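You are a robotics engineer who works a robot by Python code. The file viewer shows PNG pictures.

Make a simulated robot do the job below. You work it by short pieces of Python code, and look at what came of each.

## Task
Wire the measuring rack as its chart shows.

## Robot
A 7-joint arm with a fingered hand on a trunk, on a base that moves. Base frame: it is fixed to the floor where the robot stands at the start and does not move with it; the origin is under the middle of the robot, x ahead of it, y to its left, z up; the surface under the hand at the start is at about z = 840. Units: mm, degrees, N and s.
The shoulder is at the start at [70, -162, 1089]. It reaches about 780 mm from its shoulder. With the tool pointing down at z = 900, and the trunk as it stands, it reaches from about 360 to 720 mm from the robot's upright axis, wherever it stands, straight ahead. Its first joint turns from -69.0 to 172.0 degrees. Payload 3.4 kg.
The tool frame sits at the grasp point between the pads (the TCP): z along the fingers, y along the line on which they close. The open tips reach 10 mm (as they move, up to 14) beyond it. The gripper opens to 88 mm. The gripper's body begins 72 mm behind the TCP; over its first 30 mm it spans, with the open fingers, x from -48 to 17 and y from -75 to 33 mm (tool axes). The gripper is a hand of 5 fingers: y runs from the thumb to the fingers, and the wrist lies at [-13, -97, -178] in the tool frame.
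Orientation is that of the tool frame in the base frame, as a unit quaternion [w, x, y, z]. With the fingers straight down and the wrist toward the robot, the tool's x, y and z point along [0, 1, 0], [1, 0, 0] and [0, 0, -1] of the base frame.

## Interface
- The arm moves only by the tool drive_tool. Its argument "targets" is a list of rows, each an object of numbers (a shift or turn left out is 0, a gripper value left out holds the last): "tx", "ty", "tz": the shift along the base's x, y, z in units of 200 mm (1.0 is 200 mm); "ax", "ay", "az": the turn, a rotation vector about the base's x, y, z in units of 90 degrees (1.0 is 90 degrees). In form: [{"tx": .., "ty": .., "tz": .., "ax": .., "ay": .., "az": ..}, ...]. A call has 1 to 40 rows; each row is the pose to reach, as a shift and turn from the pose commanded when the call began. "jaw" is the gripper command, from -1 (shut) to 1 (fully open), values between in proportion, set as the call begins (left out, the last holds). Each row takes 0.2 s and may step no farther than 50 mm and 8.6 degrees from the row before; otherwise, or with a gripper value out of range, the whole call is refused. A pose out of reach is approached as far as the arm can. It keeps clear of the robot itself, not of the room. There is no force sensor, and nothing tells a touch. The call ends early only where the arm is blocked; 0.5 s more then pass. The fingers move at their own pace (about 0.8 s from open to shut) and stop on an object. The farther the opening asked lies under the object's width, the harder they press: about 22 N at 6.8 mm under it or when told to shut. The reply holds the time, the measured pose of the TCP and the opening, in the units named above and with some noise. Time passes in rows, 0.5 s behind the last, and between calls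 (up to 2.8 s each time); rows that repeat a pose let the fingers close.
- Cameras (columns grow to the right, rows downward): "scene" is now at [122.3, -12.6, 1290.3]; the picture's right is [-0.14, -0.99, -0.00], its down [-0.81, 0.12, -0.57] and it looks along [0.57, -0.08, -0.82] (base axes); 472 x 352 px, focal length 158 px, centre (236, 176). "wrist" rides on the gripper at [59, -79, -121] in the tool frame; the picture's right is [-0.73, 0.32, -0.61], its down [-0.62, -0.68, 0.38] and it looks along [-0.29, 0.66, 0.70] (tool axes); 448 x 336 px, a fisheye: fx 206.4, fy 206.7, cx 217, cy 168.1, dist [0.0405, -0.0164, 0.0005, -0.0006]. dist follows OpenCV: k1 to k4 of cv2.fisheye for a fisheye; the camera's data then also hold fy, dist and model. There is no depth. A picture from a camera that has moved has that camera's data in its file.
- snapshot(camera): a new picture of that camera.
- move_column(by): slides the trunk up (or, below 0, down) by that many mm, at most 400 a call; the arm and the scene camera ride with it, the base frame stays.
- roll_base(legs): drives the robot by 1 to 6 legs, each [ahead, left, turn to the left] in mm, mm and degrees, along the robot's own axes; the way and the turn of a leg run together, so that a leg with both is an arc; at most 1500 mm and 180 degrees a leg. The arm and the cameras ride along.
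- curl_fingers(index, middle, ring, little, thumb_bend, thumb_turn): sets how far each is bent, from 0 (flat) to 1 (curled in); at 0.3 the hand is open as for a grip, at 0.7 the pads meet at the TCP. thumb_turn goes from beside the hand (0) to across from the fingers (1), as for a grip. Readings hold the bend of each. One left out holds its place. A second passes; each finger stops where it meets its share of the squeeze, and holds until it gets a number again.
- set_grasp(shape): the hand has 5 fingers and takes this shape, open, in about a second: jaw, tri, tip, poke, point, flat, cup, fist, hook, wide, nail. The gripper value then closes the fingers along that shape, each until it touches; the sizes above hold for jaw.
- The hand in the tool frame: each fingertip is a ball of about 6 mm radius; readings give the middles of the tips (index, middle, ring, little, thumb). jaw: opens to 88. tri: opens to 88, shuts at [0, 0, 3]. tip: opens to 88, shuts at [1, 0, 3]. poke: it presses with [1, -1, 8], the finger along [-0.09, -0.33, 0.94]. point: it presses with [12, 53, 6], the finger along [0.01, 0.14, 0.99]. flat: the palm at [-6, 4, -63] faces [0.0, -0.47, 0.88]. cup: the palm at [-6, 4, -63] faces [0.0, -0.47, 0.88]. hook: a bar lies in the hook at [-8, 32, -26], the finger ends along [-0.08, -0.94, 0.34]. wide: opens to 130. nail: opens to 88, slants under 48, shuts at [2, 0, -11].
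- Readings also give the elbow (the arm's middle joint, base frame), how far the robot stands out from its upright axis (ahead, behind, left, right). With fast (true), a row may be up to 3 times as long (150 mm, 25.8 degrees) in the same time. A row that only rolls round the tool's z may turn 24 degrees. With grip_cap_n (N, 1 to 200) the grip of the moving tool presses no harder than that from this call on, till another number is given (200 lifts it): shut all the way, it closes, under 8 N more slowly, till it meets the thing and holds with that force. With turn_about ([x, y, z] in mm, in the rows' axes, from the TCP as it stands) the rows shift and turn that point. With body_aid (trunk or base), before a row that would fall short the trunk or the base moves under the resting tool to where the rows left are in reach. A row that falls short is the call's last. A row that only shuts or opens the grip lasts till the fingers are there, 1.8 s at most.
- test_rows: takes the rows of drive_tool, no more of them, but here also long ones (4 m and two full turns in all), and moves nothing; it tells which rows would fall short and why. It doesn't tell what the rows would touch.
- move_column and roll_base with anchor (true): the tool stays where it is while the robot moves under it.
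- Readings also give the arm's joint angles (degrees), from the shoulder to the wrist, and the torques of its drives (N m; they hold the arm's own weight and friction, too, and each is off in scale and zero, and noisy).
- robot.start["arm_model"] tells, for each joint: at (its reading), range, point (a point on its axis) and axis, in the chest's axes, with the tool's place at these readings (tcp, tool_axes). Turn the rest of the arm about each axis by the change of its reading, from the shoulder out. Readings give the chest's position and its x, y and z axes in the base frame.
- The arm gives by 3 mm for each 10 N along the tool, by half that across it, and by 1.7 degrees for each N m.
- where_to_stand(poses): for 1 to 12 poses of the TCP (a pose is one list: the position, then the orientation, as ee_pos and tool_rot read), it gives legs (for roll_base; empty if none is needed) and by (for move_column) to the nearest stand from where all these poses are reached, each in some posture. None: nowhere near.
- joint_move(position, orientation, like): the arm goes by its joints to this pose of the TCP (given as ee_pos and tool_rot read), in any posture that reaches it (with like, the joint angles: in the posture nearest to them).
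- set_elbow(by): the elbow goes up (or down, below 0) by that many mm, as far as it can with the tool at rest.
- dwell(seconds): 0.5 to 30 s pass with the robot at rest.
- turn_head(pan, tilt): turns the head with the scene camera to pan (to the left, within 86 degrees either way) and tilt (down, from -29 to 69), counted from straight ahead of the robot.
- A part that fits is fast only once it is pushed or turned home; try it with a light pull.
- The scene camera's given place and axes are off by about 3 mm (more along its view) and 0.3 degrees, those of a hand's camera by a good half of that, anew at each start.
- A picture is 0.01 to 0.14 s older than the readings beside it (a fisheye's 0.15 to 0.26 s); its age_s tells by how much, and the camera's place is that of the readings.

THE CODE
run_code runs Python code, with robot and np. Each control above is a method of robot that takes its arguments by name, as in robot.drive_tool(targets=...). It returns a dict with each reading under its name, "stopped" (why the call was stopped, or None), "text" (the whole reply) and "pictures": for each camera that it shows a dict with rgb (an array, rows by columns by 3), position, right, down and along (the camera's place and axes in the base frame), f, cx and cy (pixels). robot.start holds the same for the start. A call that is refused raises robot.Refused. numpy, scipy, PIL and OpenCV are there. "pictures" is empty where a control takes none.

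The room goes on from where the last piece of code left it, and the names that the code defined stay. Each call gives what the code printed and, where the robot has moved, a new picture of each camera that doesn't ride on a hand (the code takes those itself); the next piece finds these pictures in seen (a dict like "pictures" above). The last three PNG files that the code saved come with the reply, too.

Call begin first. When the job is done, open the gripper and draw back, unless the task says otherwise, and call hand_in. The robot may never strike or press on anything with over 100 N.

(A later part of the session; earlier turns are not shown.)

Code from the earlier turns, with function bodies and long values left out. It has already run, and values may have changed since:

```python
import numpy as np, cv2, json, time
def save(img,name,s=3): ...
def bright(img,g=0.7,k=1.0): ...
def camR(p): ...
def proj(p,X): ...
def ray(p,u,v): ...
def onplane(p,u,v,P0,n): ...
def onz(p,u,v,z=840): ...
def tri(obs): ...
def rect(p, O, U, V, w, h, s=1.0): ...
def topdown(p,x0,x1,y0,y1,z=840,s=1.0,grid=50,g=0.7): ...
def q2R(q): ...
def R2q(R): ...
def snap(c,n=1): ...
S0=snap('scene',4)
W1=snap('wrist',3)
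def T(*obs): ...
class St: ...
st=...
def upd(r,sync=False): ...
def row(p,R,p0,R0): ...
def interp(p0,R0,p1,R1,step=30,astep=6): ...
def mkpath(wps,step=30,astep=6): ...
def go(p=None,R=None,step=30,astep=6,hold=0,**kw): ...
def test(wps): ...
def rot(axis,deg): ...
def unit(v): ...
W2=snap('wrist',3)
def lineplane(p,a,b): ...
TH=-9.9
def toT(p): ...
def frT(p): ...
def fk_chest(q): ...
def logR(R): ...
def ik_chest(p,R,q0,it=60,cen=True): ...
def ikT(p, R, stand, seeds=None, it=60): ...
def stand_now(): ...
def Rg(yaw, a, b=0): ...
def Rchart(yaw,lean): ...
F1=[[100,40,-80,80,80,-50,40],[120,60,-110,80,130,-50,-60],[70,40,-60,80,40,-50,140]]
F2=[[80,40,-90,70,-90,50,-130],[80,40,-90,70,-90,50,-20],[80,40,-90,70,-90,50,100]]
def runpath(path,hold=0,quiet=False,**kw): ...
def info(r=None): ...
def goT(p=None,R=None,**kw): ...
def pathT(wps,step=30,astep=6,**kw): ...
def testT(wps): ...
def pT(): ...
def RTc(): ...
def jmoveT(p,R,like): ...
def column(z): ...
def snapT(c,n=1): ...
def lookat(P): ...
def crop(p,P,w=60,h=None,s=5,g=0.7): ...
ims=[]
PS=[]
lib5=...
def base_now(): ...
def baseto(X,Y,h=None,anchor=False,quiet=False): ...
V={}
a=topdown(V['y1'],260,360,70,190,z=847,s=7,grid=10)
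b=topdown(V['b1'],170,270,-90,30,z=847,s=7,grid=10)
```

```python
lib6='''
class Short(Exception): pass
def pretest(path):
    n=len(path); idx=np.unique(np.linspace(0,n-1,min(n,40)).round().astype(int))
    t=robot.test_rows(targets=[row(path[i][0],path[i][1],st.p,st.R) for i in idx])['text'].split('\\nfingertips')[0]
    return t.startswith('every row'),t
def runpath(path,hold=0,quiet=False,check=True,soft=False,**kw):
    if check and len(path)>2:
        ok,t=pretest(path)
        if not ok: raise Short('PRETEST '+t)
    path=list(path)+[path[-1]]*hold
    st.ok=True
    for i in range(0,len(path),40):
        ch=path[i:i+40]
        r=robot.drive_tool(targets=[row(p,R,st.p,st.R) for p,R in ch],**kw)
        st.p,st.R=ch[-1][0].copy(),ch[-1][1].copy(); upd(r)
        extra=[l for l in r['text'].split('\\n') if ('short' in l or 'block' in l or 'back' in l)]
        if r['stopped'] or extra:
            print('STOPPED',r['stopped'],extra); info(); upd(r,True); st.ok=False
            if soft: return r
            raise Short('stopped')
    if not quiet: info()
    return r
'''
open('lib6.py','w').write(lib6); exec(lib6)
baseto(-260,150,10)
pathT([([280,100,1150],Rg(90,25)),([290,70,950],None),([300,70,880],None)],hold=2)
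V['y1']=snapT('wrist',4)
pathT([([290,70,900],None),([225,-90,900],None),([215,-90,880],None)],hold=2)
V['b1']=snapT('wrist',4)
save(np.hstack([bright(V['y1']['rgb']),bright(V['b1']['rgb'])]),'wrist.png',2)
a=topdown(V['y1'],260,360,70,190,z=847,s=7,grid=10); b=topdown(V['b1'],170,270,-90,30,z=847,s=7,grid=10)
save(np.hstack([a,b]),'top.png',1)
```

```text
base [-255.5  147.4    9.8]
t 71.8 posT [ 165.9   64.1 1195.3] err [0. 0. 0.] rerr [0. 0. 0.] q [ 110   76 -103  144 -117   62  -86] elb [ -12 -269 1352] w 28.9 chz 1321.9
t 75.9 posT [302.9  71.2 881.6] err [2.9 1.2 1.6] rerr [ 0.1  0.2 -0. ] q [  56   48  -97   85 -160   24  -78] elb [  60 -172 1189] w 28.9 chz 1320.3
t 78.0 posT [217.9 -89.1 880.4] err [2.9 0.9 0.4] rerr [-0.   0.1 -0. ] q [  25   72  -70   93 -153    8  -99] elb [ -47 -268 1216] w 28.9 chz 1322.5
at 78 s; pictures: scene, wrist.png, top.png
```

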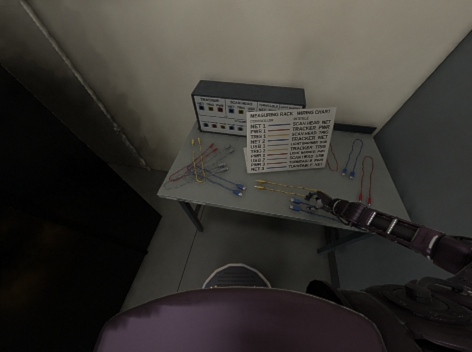

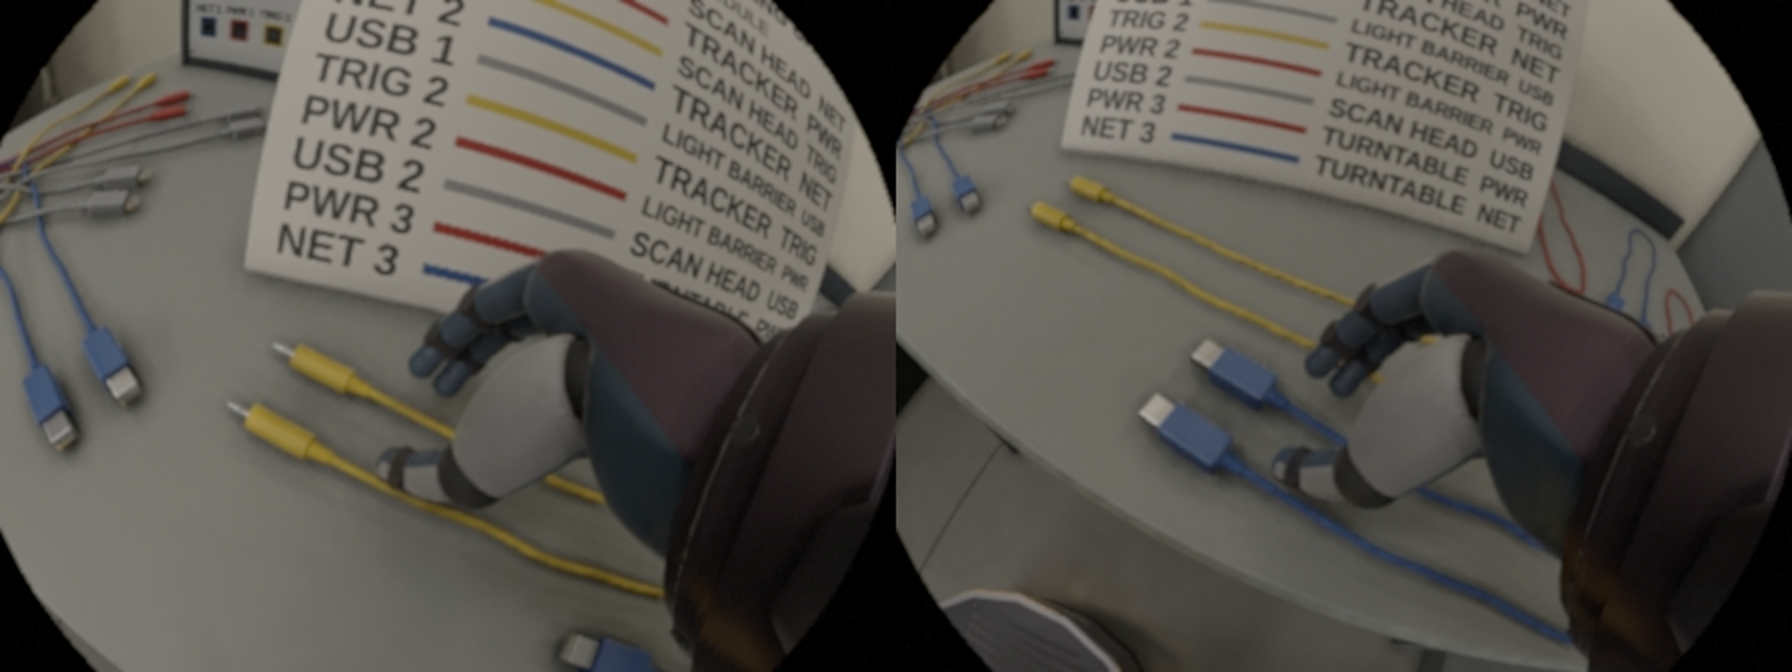

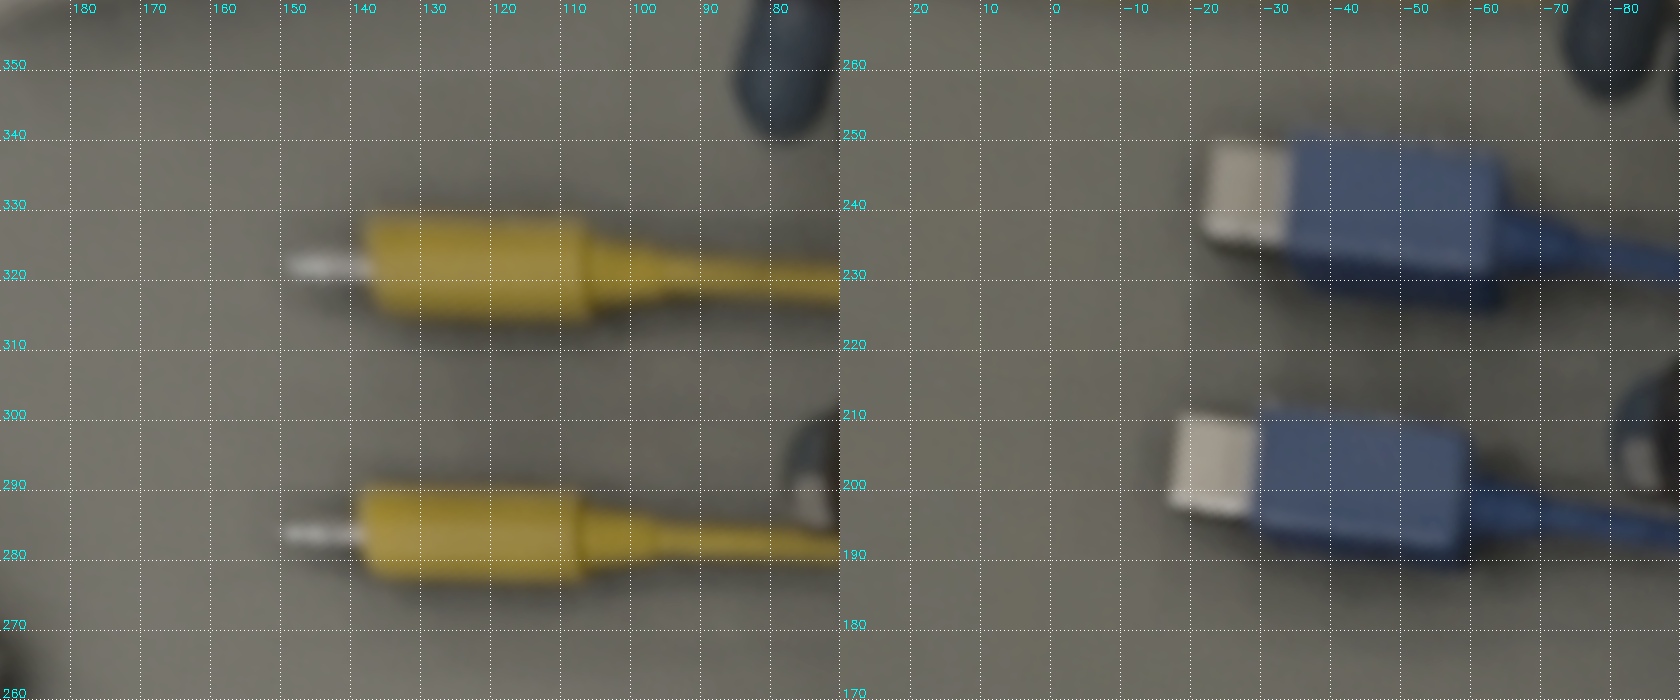

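```python
rs=[];cs=[];ts=[]
for i in range(10):
    r=robot.dwell(seconds=0.5); upd(r); rs.append(np.r_[toT(st.mp),np.degrees(logR(st.mR@st.R.T))])
    w=robot.snapshot(camera='wrist')['pictures']['wrist']; cs.append(np.r_[toT(w['position']),np.degrees(logR(camR(w)@camR(w0).T)) if i else np.zeros(3)]); 
    if i==0: w0=w
rs=np.array(rs);cs=np.array(cs); print(rs.mean(0),rs.std(0)); print(cs.mean(0),cs.std(0))
print(robot.snapshot(camera='wrist')['text'])
for k,(p,R) in dict(v2=([260,20,885],Rg(90,25)),v3=([270,0,900],Rg(130,25)),v4=([250,60,900],Rg(150,20)),v5=([230,30,890],Rg(90,25,-25))).items():
    try:
        goT(p,R,hold=3); V[k]=snapT('wrist',4)
    except Short as e: print(k,e)
ims=[bright(V[k]['rgb']) for k in ('v2','v3','v4','v5') if k in V]
save(np.hstack(ims),'wrist.png',1)
```

```text
[217.95 -89.05 880.5    0.01   0.13  -0.04] [0.03 0.01 0.   0.   0.   0.  ]
[ 137.35  -86.68 1016.19   -0.     -0.     -0.  ] [0.   0.   0.03 0.   0.   0.  ]
taken
t 84.6 posT [262.2  22.5 885. ] err [2.2 2.5 0. ] rerr [ 0.1  0.2 -0. ] q [  29   55  -62   93 -150   28 -106] elb [ -11 -219 1155] w 28.9 chz 1322.5
t 87.4 posT [273.5   0.4 899.5] err [ 3.5  0.4 -0.5] rerr [ 0.1 -0.1  0.2] q [  83   43 -148   67 -150  -32  -92] elb [ 101 -152 1270] w 28.9 chz 1322.4
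t 88.8 posT [252.2  60.7 900.5] err [2.2 0.7 0.5] rerr [0.1 0.2 0.1] q [  85   35 -148   70 -162  -32  -94] elb [ 123 -119 1277] w 28.9 chz 1322.4
t 92.2 posT [233.3  30.8 891.6] err [3.3 0.8 1.6] rerr [0.2 0.2 0.1] q [ -11   30  -11  100 -163   17 -144] elb [-160 -151 1051] w 28.9 chz 1321.5
at 92 s; pictures: scene, wrist.png
```

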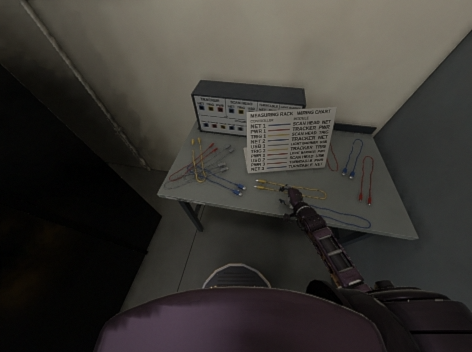

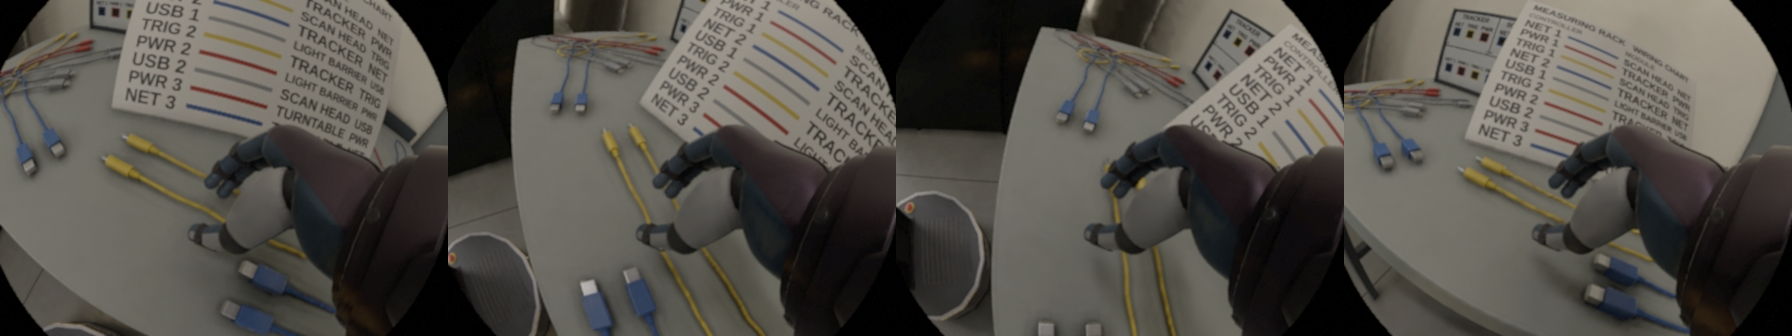

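```python
for k in ('y1','b1','v2','v3','v4','v5'):
    w=V[k]; print(k,w['tR'].T@(w['position']-w['tp']), np.degrees(logR((w['tR'].T@camR(w))@(V['y1']['tR'].T@camR(V['y1'])).T)), 'cmd',w['cR'].T@(w['position']-w['cp']))
pathT([([250,0,950],Rg(100,25)),([330,-250,1050],Rg(100,25))],hold=2)
V['r1']=snapT('wrist',3)
lookat([450,-200,840]); s=snapT('scene',4)
def cv(p):
    p=dict(p)
    for k in ('position','right','down','along'): p[k]=toT(p[k])
    return p
S0T=cv(S0)
save(topdown(S0T,140,840,-600,640,z=843,s=1.2),'top.png',1)
save(bright(V['r1']['rgb']),'wrist.png',2)
```

```text
y1 [  56.73  -80.36 -120.3 ] [0. 0. 0.] cmd [  58.56  -77.01 -121.54]
b1 [  59.26  -80.89 -121.9 ] [ 0.04  0.02 -0.16] cmd [  60.43  -77.73 -121.99]
v2 [  57.47  -78.25 -121.73] [ 0.03 -0.03  0.03] cmd [  59.79  -75.52 -120.97]
v3 [  59.65  -79.14 -120.84] [0.01 0.16 0.03] cmd [  57.39  -76.58 -121.09]
v4 [  58.68  -79.4  -119.64] [ 0.2   0.02 -0.08] cmd [  56.73  -77.82 -120.89]
v5 [  58.49  -80.46 -120.44] [ 0.17 -0.08 -0.12] cmd [  58.79  -76.32 -120.69]
Traceback (most recent call last):
  File "code20", line 4, in <module>
    pathT([([250,0,950],Rg(100,25)),([330,-250,1050],Rg(100,25))],hold=2)
    ~~~~~^^^^^^^^^^^^^^^^^^^^^^^^^^^^^^^^^^^^^^^^^^^^^^^^^^^^^^^^^^^^^^^^
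Short: PRETEST would fall short: row 10, 11, 12, 13, 14, 15 (row 10: joint 7 at its end (1 is at the shoulder); short by 27.0 mm and 0.0 degrees; another posture of the arm reaches the last pose; with body_aid the robot looks for a place from which the rows are in reach)
at 92 s; pictures: scene
```

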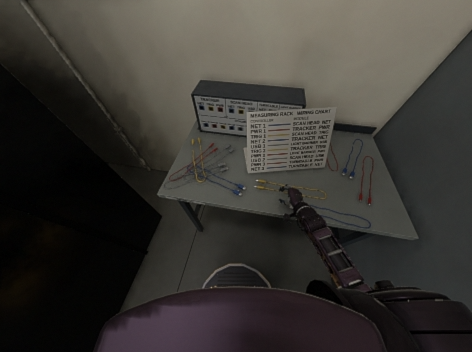

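```python
pathT([([250,30,1000],Rg(80,25))],hold=1)
def cv(p):
    p=dict(p)
    for k in ('position','right','down','along'): p[k]=toT(p[k])
    return p
S0T=cv(S0); W1T=cv(W1); W2T=cv(W2)
save(topdown(S0T,140,840,-600,640,z=843,s=1.2),'top.png',1)
save(np.hstack([topdown(W1T,240,840,-600,-100,z=843,s=1.2),topdown(W2T,240,840,-600,-100,z=843,s=1.2)]),'top2.png',1)
```

```text
t 93.9 posT [ 251.9   31.  1000.2] err [1.9 1.  0.2] rerr [0.  0.1 0.1] q [   6   33   -7  118 -152   73 -130] elb [ -76 -150 1063] w 28.9 chz 1321.2
at 94 s; pictures: scene, top.png, top2.png
```

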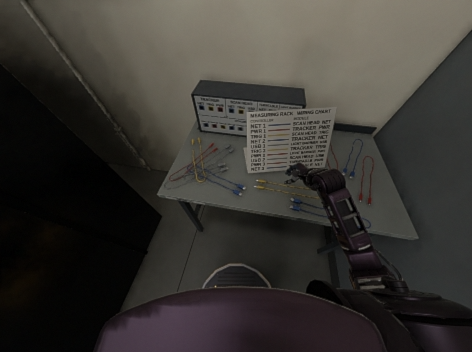

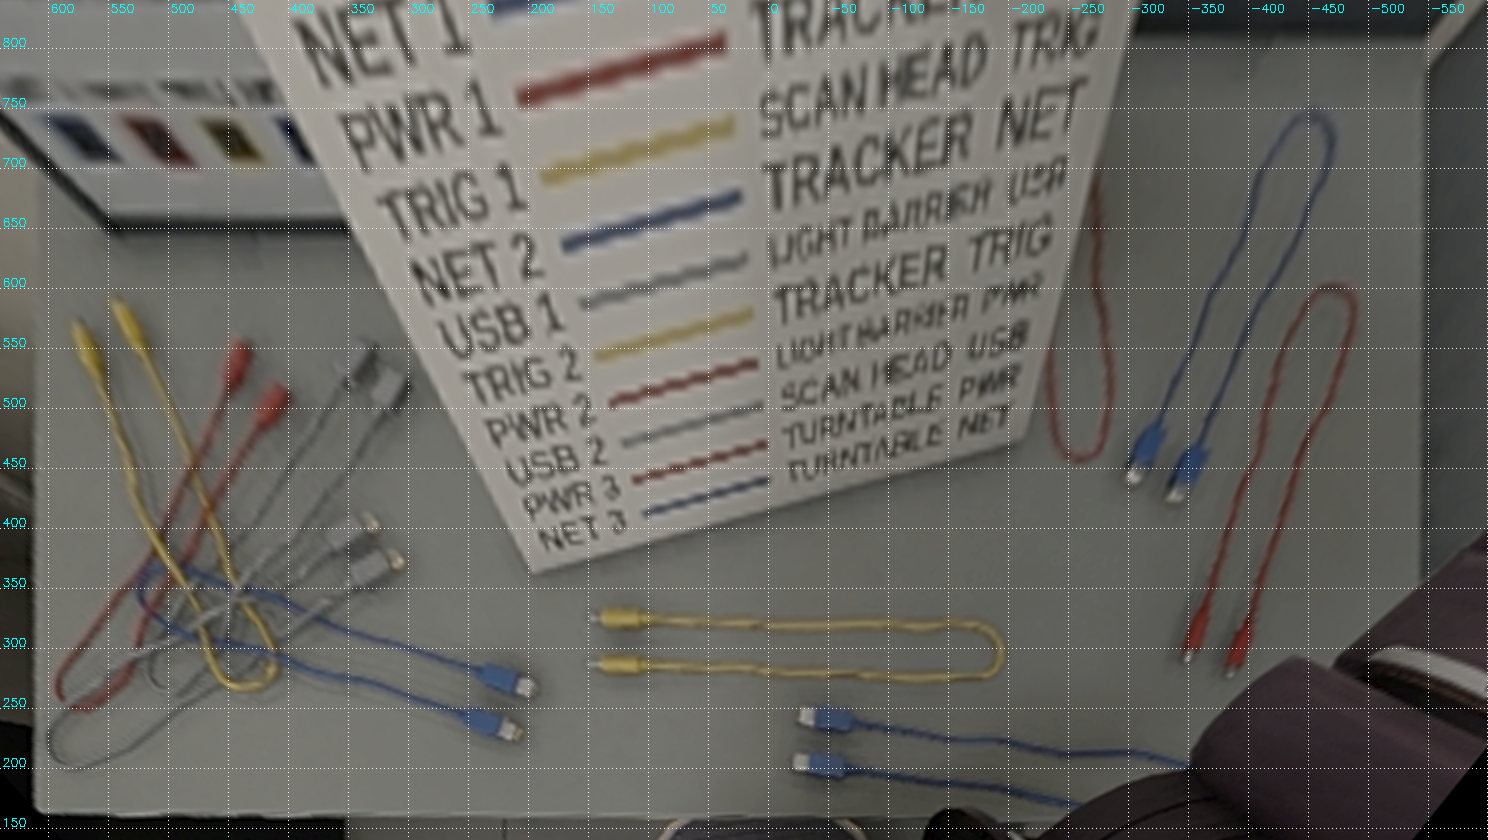

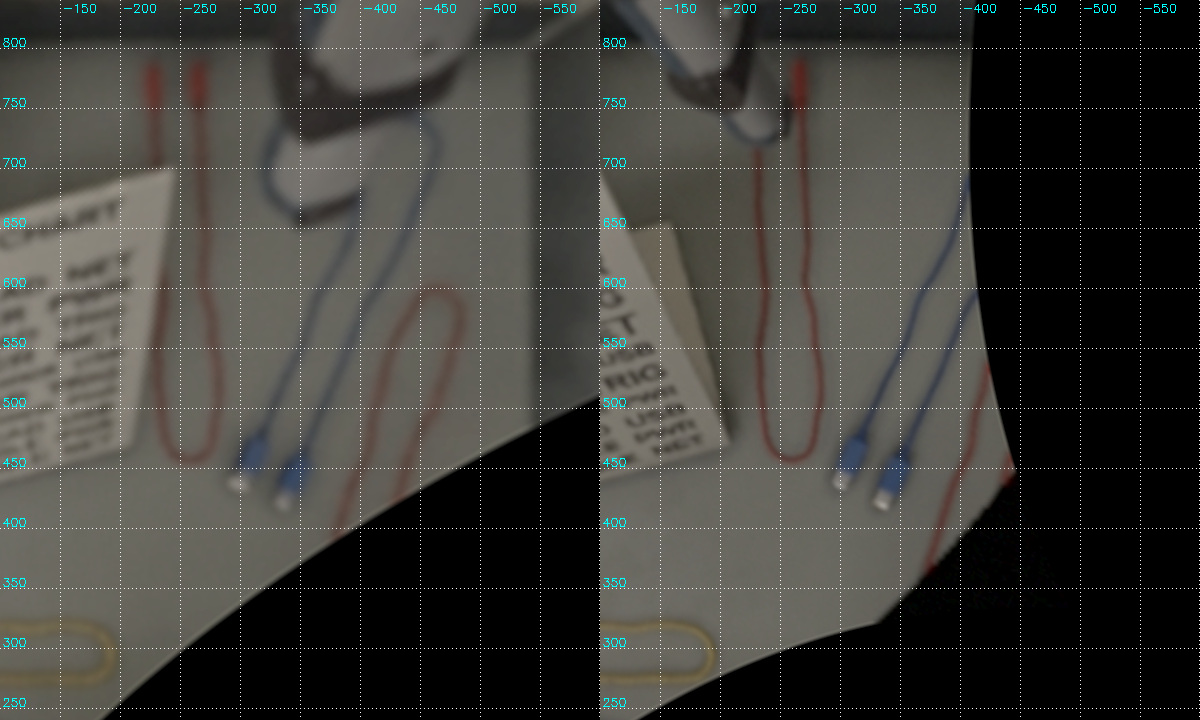

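```python
lib7='''
def box(x0,x1,w,h,zc=0):
    v=np.array([[x,y,z+zc] for x in (x0,x1) for y in (-w/2,w/2) for z in (-h/2,h/2)],float)
    F=[[0,1,3,2],[4,5,7,6],[0,1,5,4],[2,3,7,6],[0,2,6,4],[1,3,7,5]]
    N=np.array([[-1,0,0],[1,0,0],[0,-1,0],[0,1,0],[0,0,-1],[0,0,1]],float)
    return dict(v=v,F=F,N=N,B=np.eye(6),x0=x0,x1=x1,kind='box')
def cyl(x0,x1,r0,r1=None,n=20,nh=2):
    r1=r0 if r1 is None else r1; a=np.arange(n)*2*np.pi/n; k=1/np.cos(np.pi/n)**0.5
    v=np.vstack([np.c_[np.full(n,x0),k*r0*np.cos(a),k*r0*np.sin(a)],np.c_[np.full(n,x1),k*r1*np.cos(a),k*r1*np.sin(a)]])
    F=[[i,(i+1)%n,n+(i+1)%n,n+i] for i in range(n)]+[list(range(n)),list(range(n,2*n))]
    am=a+np.pi/n; N=np.vstack([np.c_[np.full(n,(r0-r1)/(x1-x0)),np.cos(am),np.sin(am)],[-1,0,0],[1,0,0]])
    B=np.zeros((n+2,3+2*nh)); B[:n,0]=1; B[n,1]=1; B[n+1,2]=1
    for j in range(nh): B[:n,3+2*j]=0.5*np.cos((j+1)*am); B[:n,4+2*j]=0.5*np.sin((j+1)*am)
    return dict(v=v,F=F,N=N,B=B,x0=x0,x1=x1,kind='cyl')
if 'DIM' not in globals():
    DIM=dict(net=[30,18,13,12,12,8],usb=[30,18,9,12,12,4.5],trig=[30,14,14,12,3.5,3.5],pwr=[30,14,14,10,5.5,5.5])
def plugmodel(kind,d=None,cord=6):
    L,W,H,l,w,h=DIM[kind] if d is None else d
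    ps=[cyl(-L-11-cord,-L-11,2.2,n=10,nh=1),cyl(-L-11,-L,3.0,4.0,n=12,nh=1)]
    if kind in('net','usb'): ps+=[box(-L,0,W,H),box(0,l,w,h)]
    else: ps+=[cyl(-L,0,W/2),cyl(0,l,w/2,n=12,nh=1)]
    return ps
SS=5
def raster(p,parts,t,R,bb):
    u0,v0,w,h=bb; lab=np.zeros((h*SS,w*SS),np.uint8); c=R.T@(p['position']-t)
    nb=sum(q['B'].shape[1] for q in parts); tab=[np.zeros(nb)]; o=0; items=[]
    for q in parts:
        items.append((max(q['x0']-c[0],c[0]-q['x1'],0)+q.get('pri',0),q,o)); o+=q['B'].shape[1]
    for _,q,o in sorted(items,key=lambda a:-a[0]):
        uv=((proj(p,q['v']@R.T+t)-[u0,v0]+0.5)*SS-0.5)*16; uv=np.round(np.clip(uv,-1e6,1e6)).astype(np.int32)
        for f,n,b in zip(q['F'],q['N'],q['B']):
            if n@(c-q['v'][f[0]])>0:
                r=np.zeros(nb); r[o:o+len(b)]=b; tab.append(r)
                cv2.fillConvexPoly(lab,uv[f],len(tab)-1,cv2.LINE_8,4)
    tab=np.array(tab); n=len(tab)
    idx=(np.arange(h*SS)//SS)[:,None]*w+(np.arange(w*SS)//SS)[None,:]
    cov=np.bincount((idx*n+lab).ravel(),minlength=h*w*n).reshape(h*w,n)/SS**2
    return (cov@tab).reshape(h,w,nb).astype(np.float32),(1-cov[:,0]).reshape(h,w).astype(np.float32)
def gb(a,s): return cv2.GaussianBlur(a,(0,0),s,borderType=cv2.BORDER_REPLICATE).reshape(a.shape)
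class View:
    def __init__(s,p,parts,t,R,margin=4,occ=None,sig=0.85):
        s.p=p; s.sig=sig
        uv=np.vstack([proj(p,q['v']@R.T+t) for q in parts]); H,W=p['rgb'].shape[:2]
        u0,v0=np.maximum(np.floor(uv.min(0))-margin-2,0).astype(int); u1,v1=np.minimum(np.ceil(uv.max(0))+margin+3,[W,H]).astype(int)
        s.bb=(u0,v0,u1-u0,v1-v0); s.I=p['rgb'][v0:v1,u0:u1].astype(np.float32)
        sil=raster(p,parts,t,R,s.bb)[1]; core=raster(p,parts[1:],t,R,s.bb)[1] if parts[0]['kind']=='cyl' and len(parts)>2 else sil
        dist=cv2.distanceTransform((core<0.3).astype(np.uint8),cv2.DIST_L2,3)
        s.m=dist<=margin
        if occ is not None: s.m&=~occ[v0:v1,u0:u1]
        yy,xx=np.mgrid[0:v1-v0,0:u1-u0]; xx=xx/xx.max()*2-1; yy=yy/yy.max()*2-1
        s.G=np.stack([np.ones_like(xx),xx,yy,xx*xx,xx*yy,yy*yy],-1).astype(np.float32)
        s.w=np.ones(s.m.sum(),np.float32); s.y=s.I[s.m]
        s.sh=[gb(sil,2.5),gb(sil,5)]
        s.G=np.concatenate([s.G]+[h[...,None]*s.G[...,:3] for h in s.sh[1:]]+[s.sh[0][...,None]],-1)
    def res(s,parts,t,R,p=None,full=False):
        Bs,sil=raster(p or s.p,parts,t,R,s.bb)
        A=gb(np.concatenate([Bs,(1-sil)[...,None]*s.G],-1),s.sig)
        Am=A[s.m]*s.w[:,None]; Am=Am.astype(float)
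        mu=s.y.mean(0)
        c=np.linalg.solve(Am.T@Am+0.01*np.eye(Am.shape[1]),Am.T@((s.y-mu)*s.w[:,None]))
        if full: return A@c+mu
        return (Am@c-(s.y-mu)*s.w[:,None])
    def reweight(s,parts,t,R,p=None,k=6.):
        e=np.linalg.norm(s.res(parts,t,R,p,True)[s.m]-s.y,axis=1); s.w=(1/np.sqrt(1+(e/k)**2)).astype(np.float32); return np.sqrt((e**2).mean()/3)
def gn(f,x,h,it=8,tol=0.05,maxs=8):
    x=np.array(x,float); h=np.array(h,float); r=f(x); lam=1e-3
    for k in range(it):
        J=np.array([(f(x+h[i]*e)-f(x-h[i]*e))/2 for i,e in enumerate(np.eye(len(x)))]).T
        Hs=J.T@J; ok=False
        for j in range(4):
            d=-np.linalg.solve(Hs+lam*np.diag(np.diag(Hs))+1e-9*np.eye(len(x)),J.T@r); d*=min(1,maxs/(np.abs(d).max()+1e-12))
            r2=f(x+d*h)
            if r2@r2<r@r: x=x+d*h; r=r2; lam/=4; ok=True; break
            lam=lam*10+0.02
        if not ok or np.abs(d).max()<tol: break
    return x,r,Hs/np.outer(h,h)
def ypr(yaw,pitch=0,roll=0): return rot([0,0,1],yaw)@rot([0,1,0],-pitch)@rot([1,0,0],roll)
def overlay(p,parts,t,R,w=80,h=None,s=6,col=(0,255,0),centre=None,g=0.7):
    h=h or w; P=t+R@np.array([-10,0,0]) if centre is None else centre
    im=crop(p,P,w,h,s,g).copy(); u,v=proj(p,P); c=R.T@(p['position']-t)
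    for q in parts:
        uv=(proj(p,q['v']@R.T+t)-[u-w/2,v-h/2])*s; uv=np.round(uv).astype(np.int32)
        if q['kind']=='box':
            for f,n in zip(q['F'],q['N']):
                if n@(c-q['v'][f[0]])>0: cv2.polylines(im,[uv[f]],True,col,1)
        else: cv2.polylines(im,[cv2.convexHull(uv)],True,col,1)
    return im
'''
open('lib7.py','w').write(lib7); exec(lib7)
t0=time.time()
def fit1(p,kind,t,R,d=None,occ=None,rounds=3):
    parts=plugmodel(kind,d); x=np.zeros(3); t=np.array(t,float)
    for k in range(rounds):
        vw=View(p,parts,t,R,margin=5 if k==0 else 4,occ=occ,sig=0.85)
        if k: vw.reweight(parts,t,R)
        x,r,H=gn(lambda x:vw.res(parts,t+[x[0],x[1],0],rot([0,0,1],x[2])@R).ravel(),np.zeros(3),[.3,.3,1])
        t=t+[x[0],x[1],0]; R=rot([0,0,1],x[2])@R
    return t,R,vw.reweight(parts,t,R)
P0=dict(ya=('trig',[322,137,847],90),yb=('trig',[284,138,847],90),ba=('net',[240,-34,846.5],83),bb=('net',[202,-29,846.5],83))
use=dict(ya=['y1','b1','v2','v3','v5'],yb=['y1','b1','v2','v3','v5'],ba=['b1','v2','v3'],bb=['b1','v3','v5'])
FT={};rows=[]
for n,(kind,t,yaw) in P0.items():
    ims=[]
    for k in use[n]:
        t1,R1,e=fit1(V[k],kind,t,ypr(yaw)); FT[n,k]=(t1,R1); print(n,k,t1,np.degrees(np.arctan2(R1[1,0],R1[0,0])).round(1),round(e,1))
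        ims.append(overlay(V[k],plugmodel(kind),t1,R1,64,56,5))
    rows.append(np.hstack(ims+[ims[0]*0]*(5-len(ims))))
save(np.vstack(rows),'fit.png',1); print(time.time()-t0)
```

```text
ya y1 [322.26 135.21 847.  ] 88.4 3.0
ya b1 [319.86 135.66 847.  ] 88.3 3.6
ya v2 [322.22 135.35 847.  ] 87.6 3.4
ya v3 [321.57 136.53 847.  ] 89.1 3.0
ya v5 [321.2  136.66 847.  ] 92.7 4.4
yb y1 [283.84 136.24 847.  ] 88.8 3.6
yb b1 [281.84 136.79 847.  ] 87.8 4.0
yb v2 [282.59 136.08 847.  ] 89.1 3.7
yb v3 [284.35 137.4  847.  ] 88.2 3.1
yb v5 [281.49 136.57 847.  ] 87.8 4.4
ba b1 [239.28 -35.73 846.5 ] 84.0 4.0
ba v2 [240.21 -37.43 846.5 ] 84.2 3.3
ba v3 [239.6  -35.62 846.5 ] 83.6 4.6
bb b1 [201.35 -30.96 846.5 ] 84.2 4.8
bb v3 [201.99 -31.13 846.5 ] 82.1 4.9
bb v5 [202.91 -32.34 846.5 ] 81.1 5.3
7.4743430614471436
at 94 s; pictures: fit.png
```

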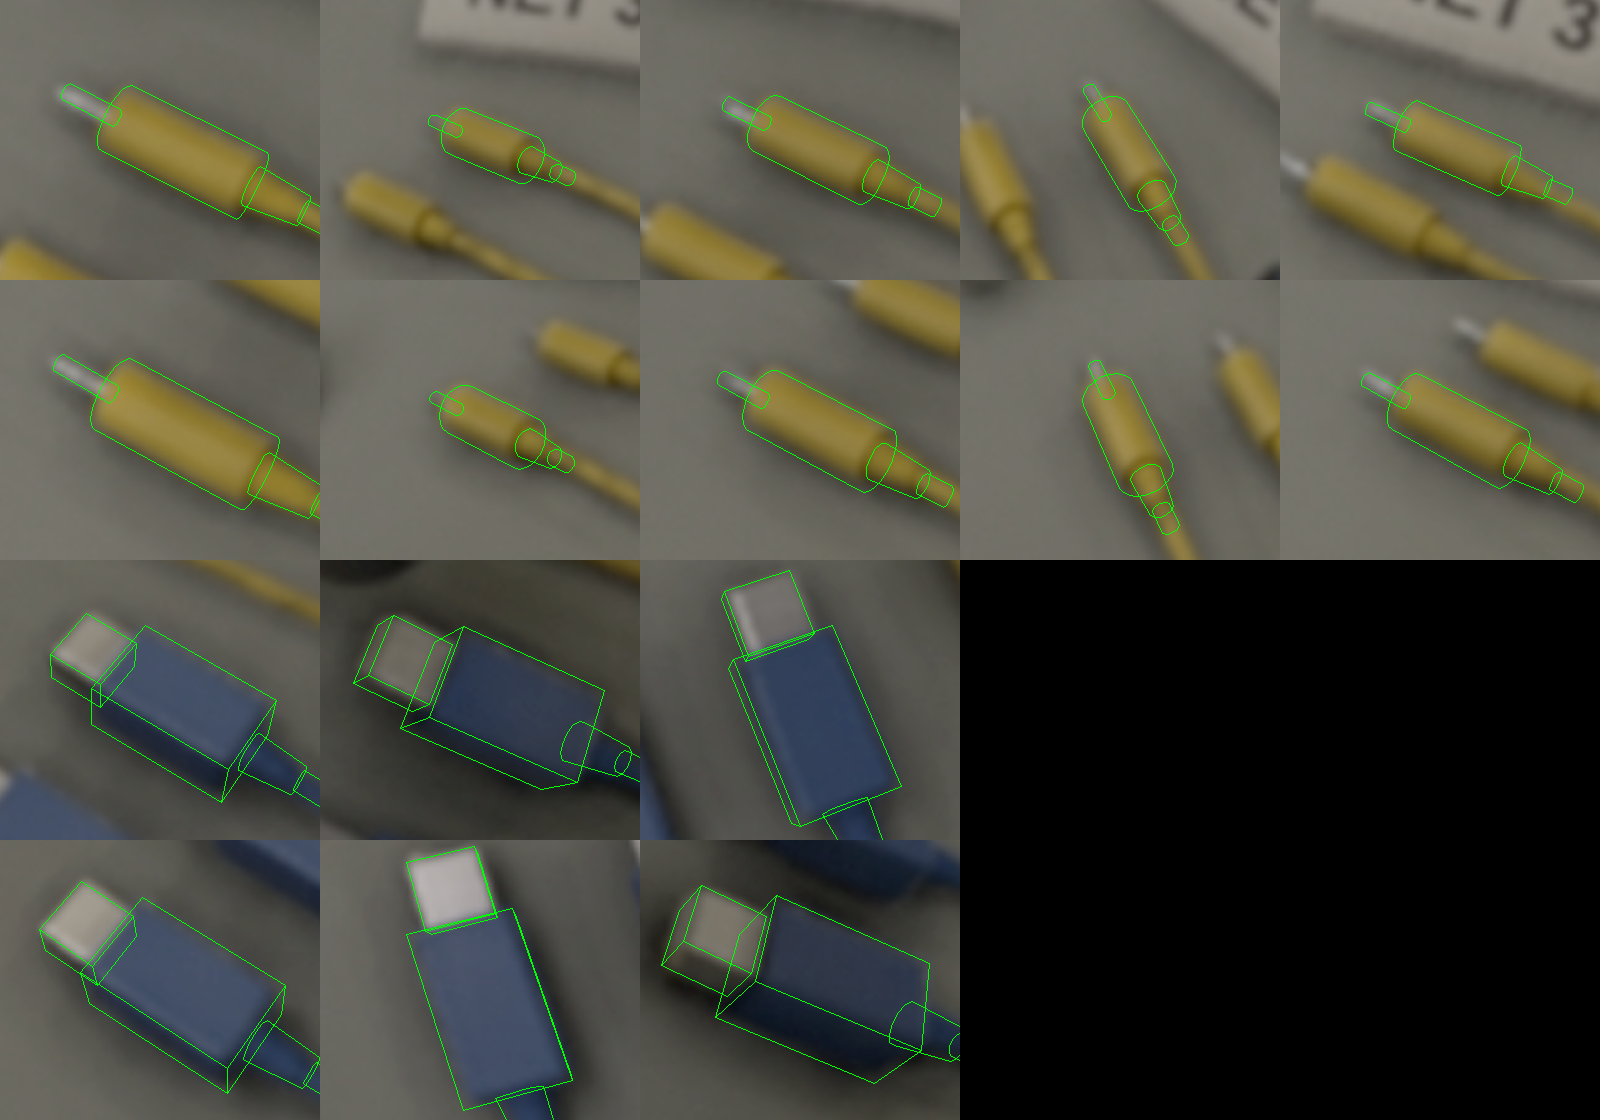

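```python
t0=time.time()
for sig in (0.6,0.75,0.9,1.05,1.2):
    o=[]
    for n,k in (('ya','y1'),('ba','b1'),('bb','v3')):
        parts=plugmodel(P0[n][0]); t,R=FT[n,k]; vw=View(V[k],parts,t,R,sig=sig); o.append(vw.reweight(parts,t,R))
    print(sig,np.round(o,2))
def fitdims(kind,items,free,sig=0.9,zc=None,table=840):
    d=np.array(DIM[kind],float); poses=[(t.copy(),R.copy()) for p,t,R in items]
    def D(x):
        e=d.copy(); e[free]+=x
        if kind in('trig','pwr'): e[2]=e[1]; e[5]=e[4]
        return e
    for rnd in range(2):
        vws=[View(p,plugmodel(kind,d),t,R,sig=sig) for (p,_,_),(t,R) in zip(items,poses)]
        for vw,(t,R) in zip(vws,poses): vw.reweight(plugmodel(kind,d),t,R,k=8)
        n=len(free)
        def f(x):
            e=D(x[:n]); parts=plugmodel(kind,e); out=[]
            for i,(vw,(t,R)) in enumerate(zip(vws,poses)):
                y=x[n+3*i:n+3*i+3]; out.append(vw.res(parts,np.array([t[0]+y[0],t[1]+y[1],table+e[2]/2]),rot([0,0,1],y[2])@R).ravel())
            return np.concatenate(out)
        x,r,H=gn(f,np.zeros(n+3*len(items)),[.3]*n+[.3,.3,1]*len(items),it=5)
        d=D(x[:n]); poses=[(np.array([t[0]+x[n+3*i],t[1]+x[n+3*i+1],table+d[2]/2]),rot([0,0,1],x[n+3*i+2])@R) for i,(t,R) in enumerate(poses)]
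        print(kind,d,np.sqrt((r**2).mean()))
    for t,R in poses: print('   ',t,np.degrees(np.arctan2(R[1,0],R[0,0])).round(1))
    return d,poses,vws
itn=[(V[k],)+FT[n,k] for n,k in (('ba','b1'),('ba','v2'),('ba','v3'),('bb','b1'),('bb','v3'))]
dn,pn,vn=fitdims('net',itn,[0,1,2,3,4,5])
itt=[(V[k],)+FT[n,k] for n,k in (('ya','y1'),('ya','v2'),('yb','y1'),('yb','v2'),('yb','v3'))]
dt,pt,vt=fitdims('trig',itt,[0,1,3,4])
def cmp(vw,parts,t,R,s=5):
    M=vw.res(parts,t,R,full=True); M=np.where(vw.m[...,None],M,vw.I); E=128+4*(vw.I-M)
    im=np.hstack([bright(vw.I),bright(M),np.clip(E,0,255).astype(np.uint8)]); return cv2.resize(im,None,fx=s,fy=s,interpolation=cv2.INTER_CUBIC)
def vst(ims):
    W=max(i.shape[1] for i in ims); return np.vstack([np.pad(i,((0,0),(0,W-i.shape[1]),(0,0))) for i in ims])
def hst(ims):
    H=max(i.shape[0] for i in ims); return np.hstack([np.pad(i,((0,H-i.shape[0]),(0,0),(0,0))) for i in ims])
save(vst([cmp(vn[0],plugmodel('net',dn),*pn[0]),cmp(vn[4],plugmodel('net',dn),*pn[4]),cmp(vt[0],plugmodel('trig',dt),*pt[0])]),'fit.png',1)
print(time.time()-t0)
```

```text
0.6 [3.21 4.3  5.82]
0.75 [3.   4.06 5.15]
0.9 [2.9  3.93 4.71]
1.05 [2.86 3.87 4.44]
1.2 [2.88 3.89 4.34]
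net [29.03 16.22 12.91 11.69 12.17  8.59] 2.025702675285499
net [28.85 16.03 12.71 11.56 12.24  8.6 ] 2.0344344536406522
    [239.11 -35.7  846.36] 82.9
    [240.06 -37.41 846.36] 83.7
    [239.59 -35.53 846.36] 83.4
    [201.13 -30.91 846.36] 83.0
    [202.18 -31.02 846.36] 82.3
trig [29.84 12.48 12.48 12.27  2.95  2.95] 2.0417089271212605
trig [29.67 12.02 12.02 12.48  2.58  2.58] 2.048969588278768
    [322.58 135.63 846.01] 88.3
    [322.65 136.16 846.01] 88.2
    [284.11 136.81 846.01] 88.8
    [283.36 136.88 846.01] 89.3
    [284.5  138.49 846.01] 88.4
14.73341679573059
at 94 s; pictures: fit.png
```

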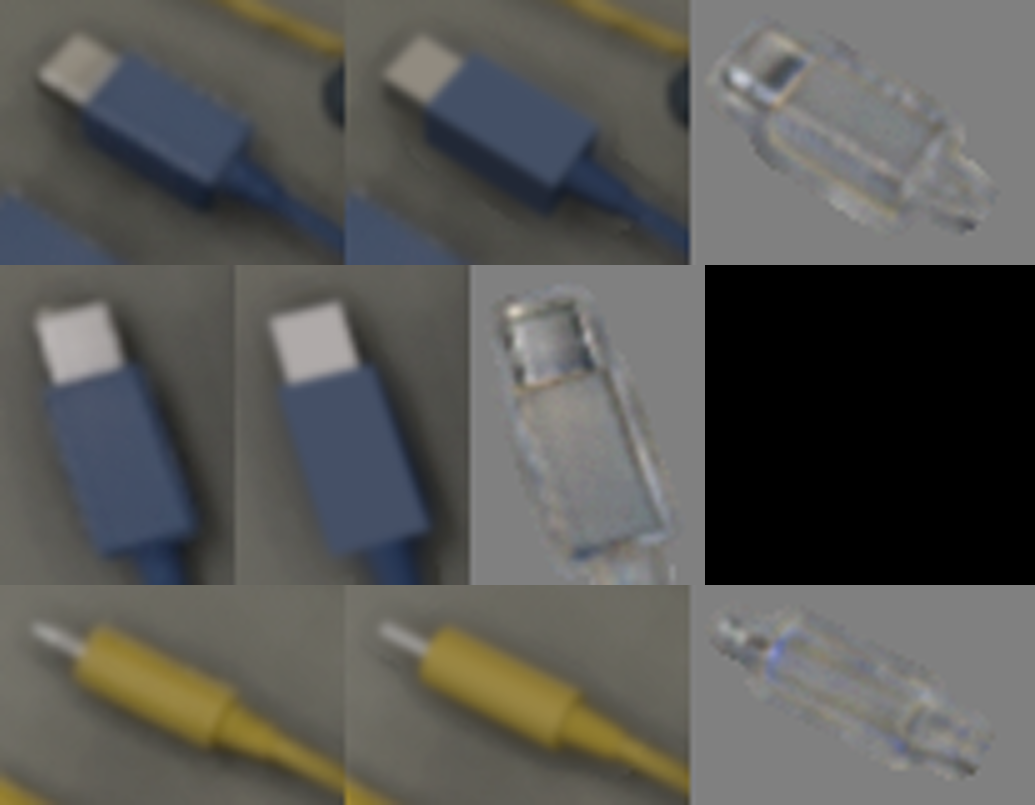

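```python
DIM['net']=[29.5,16,13,11.7,12,8.4]; DIM['trig']=[30,12.5,12.5,12.5,3.3,3.3]
lib8='''
CH=dict(c=np.array([414.6,-8.2]),yaw=15.1,on=True)   # middle of the chart's bottom front edge
def chartpts(ch=None):
    ch=ch or CH; R=rot([0,0,1],ch['yaw']); o=np.r_[ch['c'],844]
    P=[[s*0.5,y,s*0.866+3] for s in np.linspace(0,302,13) for y in np.linspace(-210,210,17)]+[[s,y,0] for s in np.linspace(0,190,8) for y in np.linspace(-210,210,17)]
    return np.array(P)@R.T+o
HANDS=np.array([[62,-85,-128,24],[-12,-75,-148,48],[-12,-50,-115,42],[5,10,-72,17],[-15,12,-72,18],[-35,8,-70,16],[0,-40,-55,17],[-15,-20,-90,30],[5,30,-35,10],[-10,30,-35,10],[-25,22,-35,10],[-37,20,-40,9],[0,-35,-22,10]],float)
def spheres(q,stand):
    Rc=rot([0,0,1],stand[2]); c=np.array([stand[0],stand[1],stand[3]])
    t,R,P,A=fk_chest(q); P=P@Rc.T+c; t=Rc@t+c; R=Rc@R
    S=[np.r_[P[1]+(P[3]-P[1])*k,62] for k in np.linspace(0,1,6)]+[np.r_[P[3]+(P[5]-P[3])*k,52] for k in np.linspace(0,1,6)]
    S+=[np.r_[t+R@h[:3],h[3]] for h in HANDS]+[np.r_[t,10]]
    return np.array(S),t,R
def boxd(P,lo,hi):
    d=np.maximum(np.maximum(np.array(lo)-P,P-np.array(hi)),0); return np.linalg.norm(d,axis=1)
def clear(S,chart=True):
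    P=S[:,:3]; r=S[:,3]
    D=dict(table=boxd(P,[163,-540,800],[810,613,840])-r,rack=boxd(P,[634,-42,840],[797,542,1094])-r,back=834-P[:,0]-r,right=P[:,1]+595-r,left=1000-P[:,1]-r)
    if chart and CH['on']:
        C=chartpts(); D['chart']=np.linalg.norm(P[:,None]-C[None],axis=2).min(1)-r-4
    return D
def minclear(q,stand,arm_only=False,chart=True):
    S=spheres(q,stand)[0]
    if arm_only: S=S[:15]
    D=clear(S,chart); k=min(D,key=lambda k:D[k].min()); return D[k].min(),k,int(D[k].argmin())
def jclear(q0,q1,stand,n=20):
    o=[];T=[]
    for k in np.linspace(0,1,n):
        q=q0+(q1-q0)*k; o.append(minclear(q,stand)); T.append(spheres(q,stand)[1])
    T=np.array(T); return min(o),T.min(0).round(),T.max(0).round()
def findstand(poses,seed,Xs,Ys,Hs,Zs,top=4,cl=25):
    res=[]
    for X in Xs:
      for Y in Ys:
        for h in Hs:
          for z in Zs:
            stand=(X,Y,h,z); s=seed; ms=[]; qs=[]; c=1e9
            for p,R in poses:
                q,e,m,el,wr=ikT(p,R,stand,s,it=32)
                if e>1.5: ms=None; break
                s=[q]; ms.append(min(m,q[3]-12)); qs.append(q.round()); c=min(c,minclear(q,stand,True)[0])
            if ms and c>cl: res.append((round(float(min(ms)),1),round(float(c)),stand,qs))
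    res.sort(key=lambda r:-r[0])
    for r in res[:top]: print(r[0],r[1],r[2],*r[3])
    return res
def safe_jmove(p,R,seeds=None,need=25,q=None):
    s=stand_now()
    if q is None:
        q,e,m,el,wr=ikT(p,R,s,seeds if seeds is not None else [st.q])
        if e>1.5: raise Short('no ik %s'%q.round())
    c=jclear(st.q,q,s); print('jmove',q.round(),c)
    if c[0][0]<need: raise Short('clearance')
    return jmoveT(p,R,q)
'''
open('lib8.py','w').write(lib8); exec(lib8)
t0=time.time()
res=findstand([([456,-260,1000],Rg(90,10)),([456,-260,850],Rg(90,10)),([240,-260,850],Rg(90,10))],F2[:1],(-250,-150),(-50,50,150),(0,20),(1200,1300))
res=findstand([([460,-330,1000],Rg(157,30)),([460,-330,850],Rg(157,30)),([300,-330,850],Rg(157,30))],F2[:1]+F1[:1],(-250,-150),(-50,50,150),(0,20),(1200,1300))
print(time.time()-t0)
```

```text
14.0 79 (-150, 50, 20, 1200) [  75.   90.  -81.   88.  -94.   47. -157.] [  54.   80.  -85.   76.  -93.   21. -158.] [  90.  117. -131.  120. -145.   21. -120.]
10.7 79 (-150, 50, 0, 1200) [  86.   59.  -89.   77.  -96.   49. -156.] [  69.   52.  -93.   65.  -95.   29. -161.] [  44.   86.  -82.  118. -147.   27. -112.]
6.4 75 (-250, -50, 20, 1200) [  85.   65.  -89.   68.  -98.   49. -151.] [  66.   57.  -88.   53.  -94.   30. -158.] [  43.   89.  -83.  117. -158.   34.  -88.]
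5.3 34 (-150, -50, 0, 1200) [  90.   52.  -95.   88. -108.   50. -133.] [  73.   46.  -99.   77. -120.   33. -127.] [  38.   74.  -74.  129. -159.   49. -100.]
1.2932846546173096
at 94 s; pictures: none, as the robot has not moved
```

```python
baseto(-170,50,12)
column(1250)
r=robot.set_grasp(shape='tri'); upd(r)
go(hold=2,jaw=-0.4,quiet=True)
safe_jmove([440,-275,990],Rg(90,10),[[75,70,-81,88,-94,47,-150]])
goT([440,-275,900],hold=2)
w=snapT('wrist',3); V['r2']=w
save(hst([cv2.resize(bright(w['rgb']),None,fx=1.8,fy=1.8,interpolation=cv2.INTER_CUBIC),topdown(w,400,600,-380,-180,z=843,s=3,grid=20)]),'wrist.png',1)
```

```text
base [-168.8   51.1   11.8]
t 95.8 posT [339.4 -45.4 999.3] err [0. 0. 0.] rerr [0. 0. 0.] q [   6   33   -7  118 -152   72 -130] elb [  20 -237 1066] w 28.9 chz 1322.2
t 97.3 posT [341.1 -45.9 927.2] err [0. 0. 0.] rerr [0. 0. 0.] q [   6   33   -7  118 -152   72 -131] elb [  22 -239  992] w 28.9 chz 1251.4
jmove [  65.   75.  -76.   78.  -95.   41. -162.] ((np.float64(47.10651838448954), 'chart', 21), array([ 342., -275.,  928.]), array([440., -22., 990.]))
t 103.2 posT [ 439.2 -274.3  988.6] err [-0.8  0.7 -1.4] rerr [ 0.  -0.1  0.3] q [  63   75  -73   79  -97   42 -160] elb [  87 -355 1209] w 25.1 chz 1250.4
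t 105.0 posT [ 438.2 -275.6  900.1] err [-1.8 -0.6  0.1] rerr [ 0.  -0.1  0.3] q [  54   69  -75   70  -94   30 -165] elb [  99 -339 1178] w 25.1 chz 1250.4
at 105 s; pictures: scene, wrist.png
```

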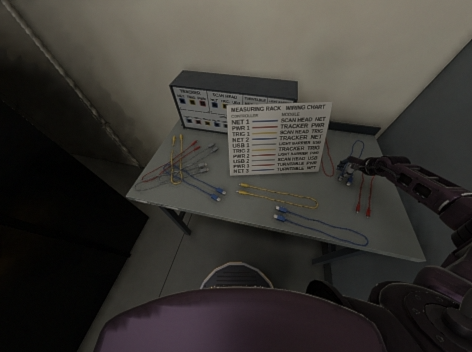

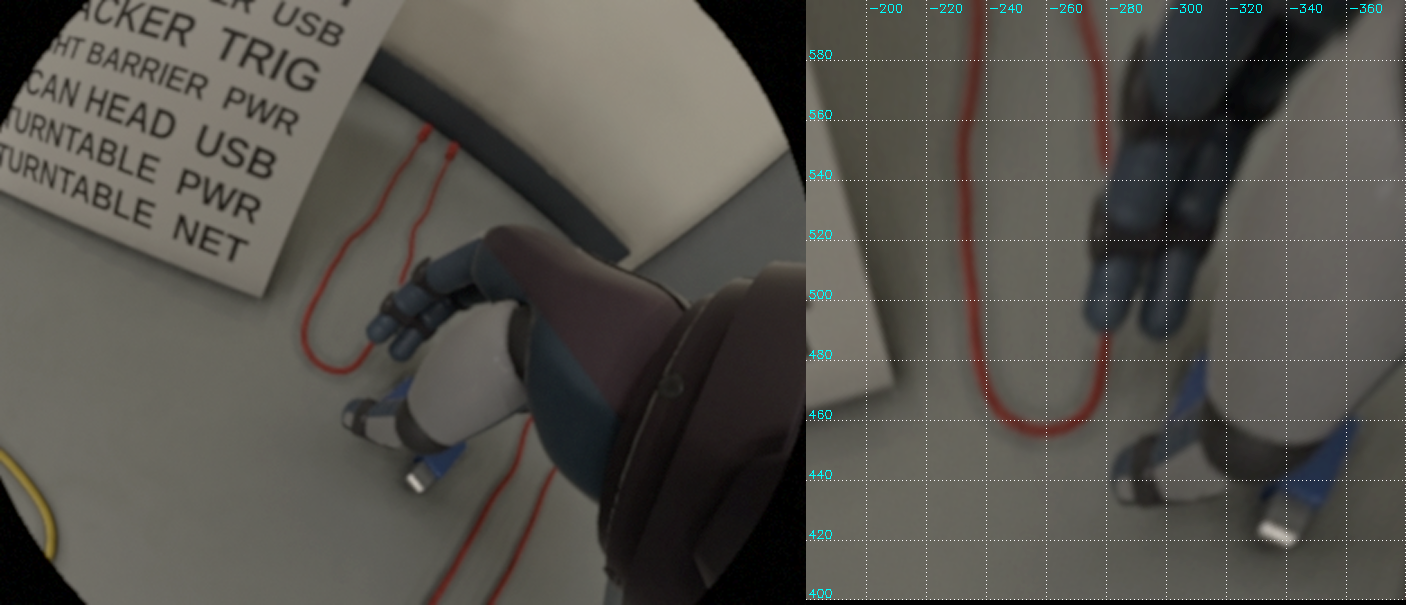

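```python
goT([456,-258,880],Rg(90,0))
goT([456,-258,850.5],step=8,hold=2)
print(st.last['fingertips'])
w1=snapT('wrist',2)
goT([400,-258,850.5],step=12,hold=1)
w2=snapT('wrist',2)
save(hst([bright(w1['rgb']),bright(w2['rgb'])]),'wrist.png',1.7)
```

```text
t 106.0 posT [ 455.  -257.8  881.2] err [-1.   0.2  1.2] rerr [-0.1  0.1 -0.1] q [  56   63  -78   70 -119   34 -147] elb [ 124 -319 1163] w 25.1 chz 1250.4
t 107.4 posT [ 456.5 -257.6  851. ] err [0.5 0.4 0.5] rerr [0.1 0.1 0.1] q [  54   60  -79   65 -118   30 -149] elb [ 130 -307 1150] w 25.1 chz 1250.4
[[6.9, 19.3, 3.8], [-6.7, 19.0, 3.5], [-21.3, -6.3, -47.2], [-30.2, -7.4, -52.7], [-0.2, -20.3, 3.3]]
t 109.4 posT [ 400.9 -259.4  850.7] err [ 0.9 -1.4  0.2] rerr [0.  0.  0.1] q [  47   70  -77   82 -133   30 -131] elb [  89 -346 1162] w 25.1 chz 1250.4
at 109 s; pictures: scene, wrist.png
```

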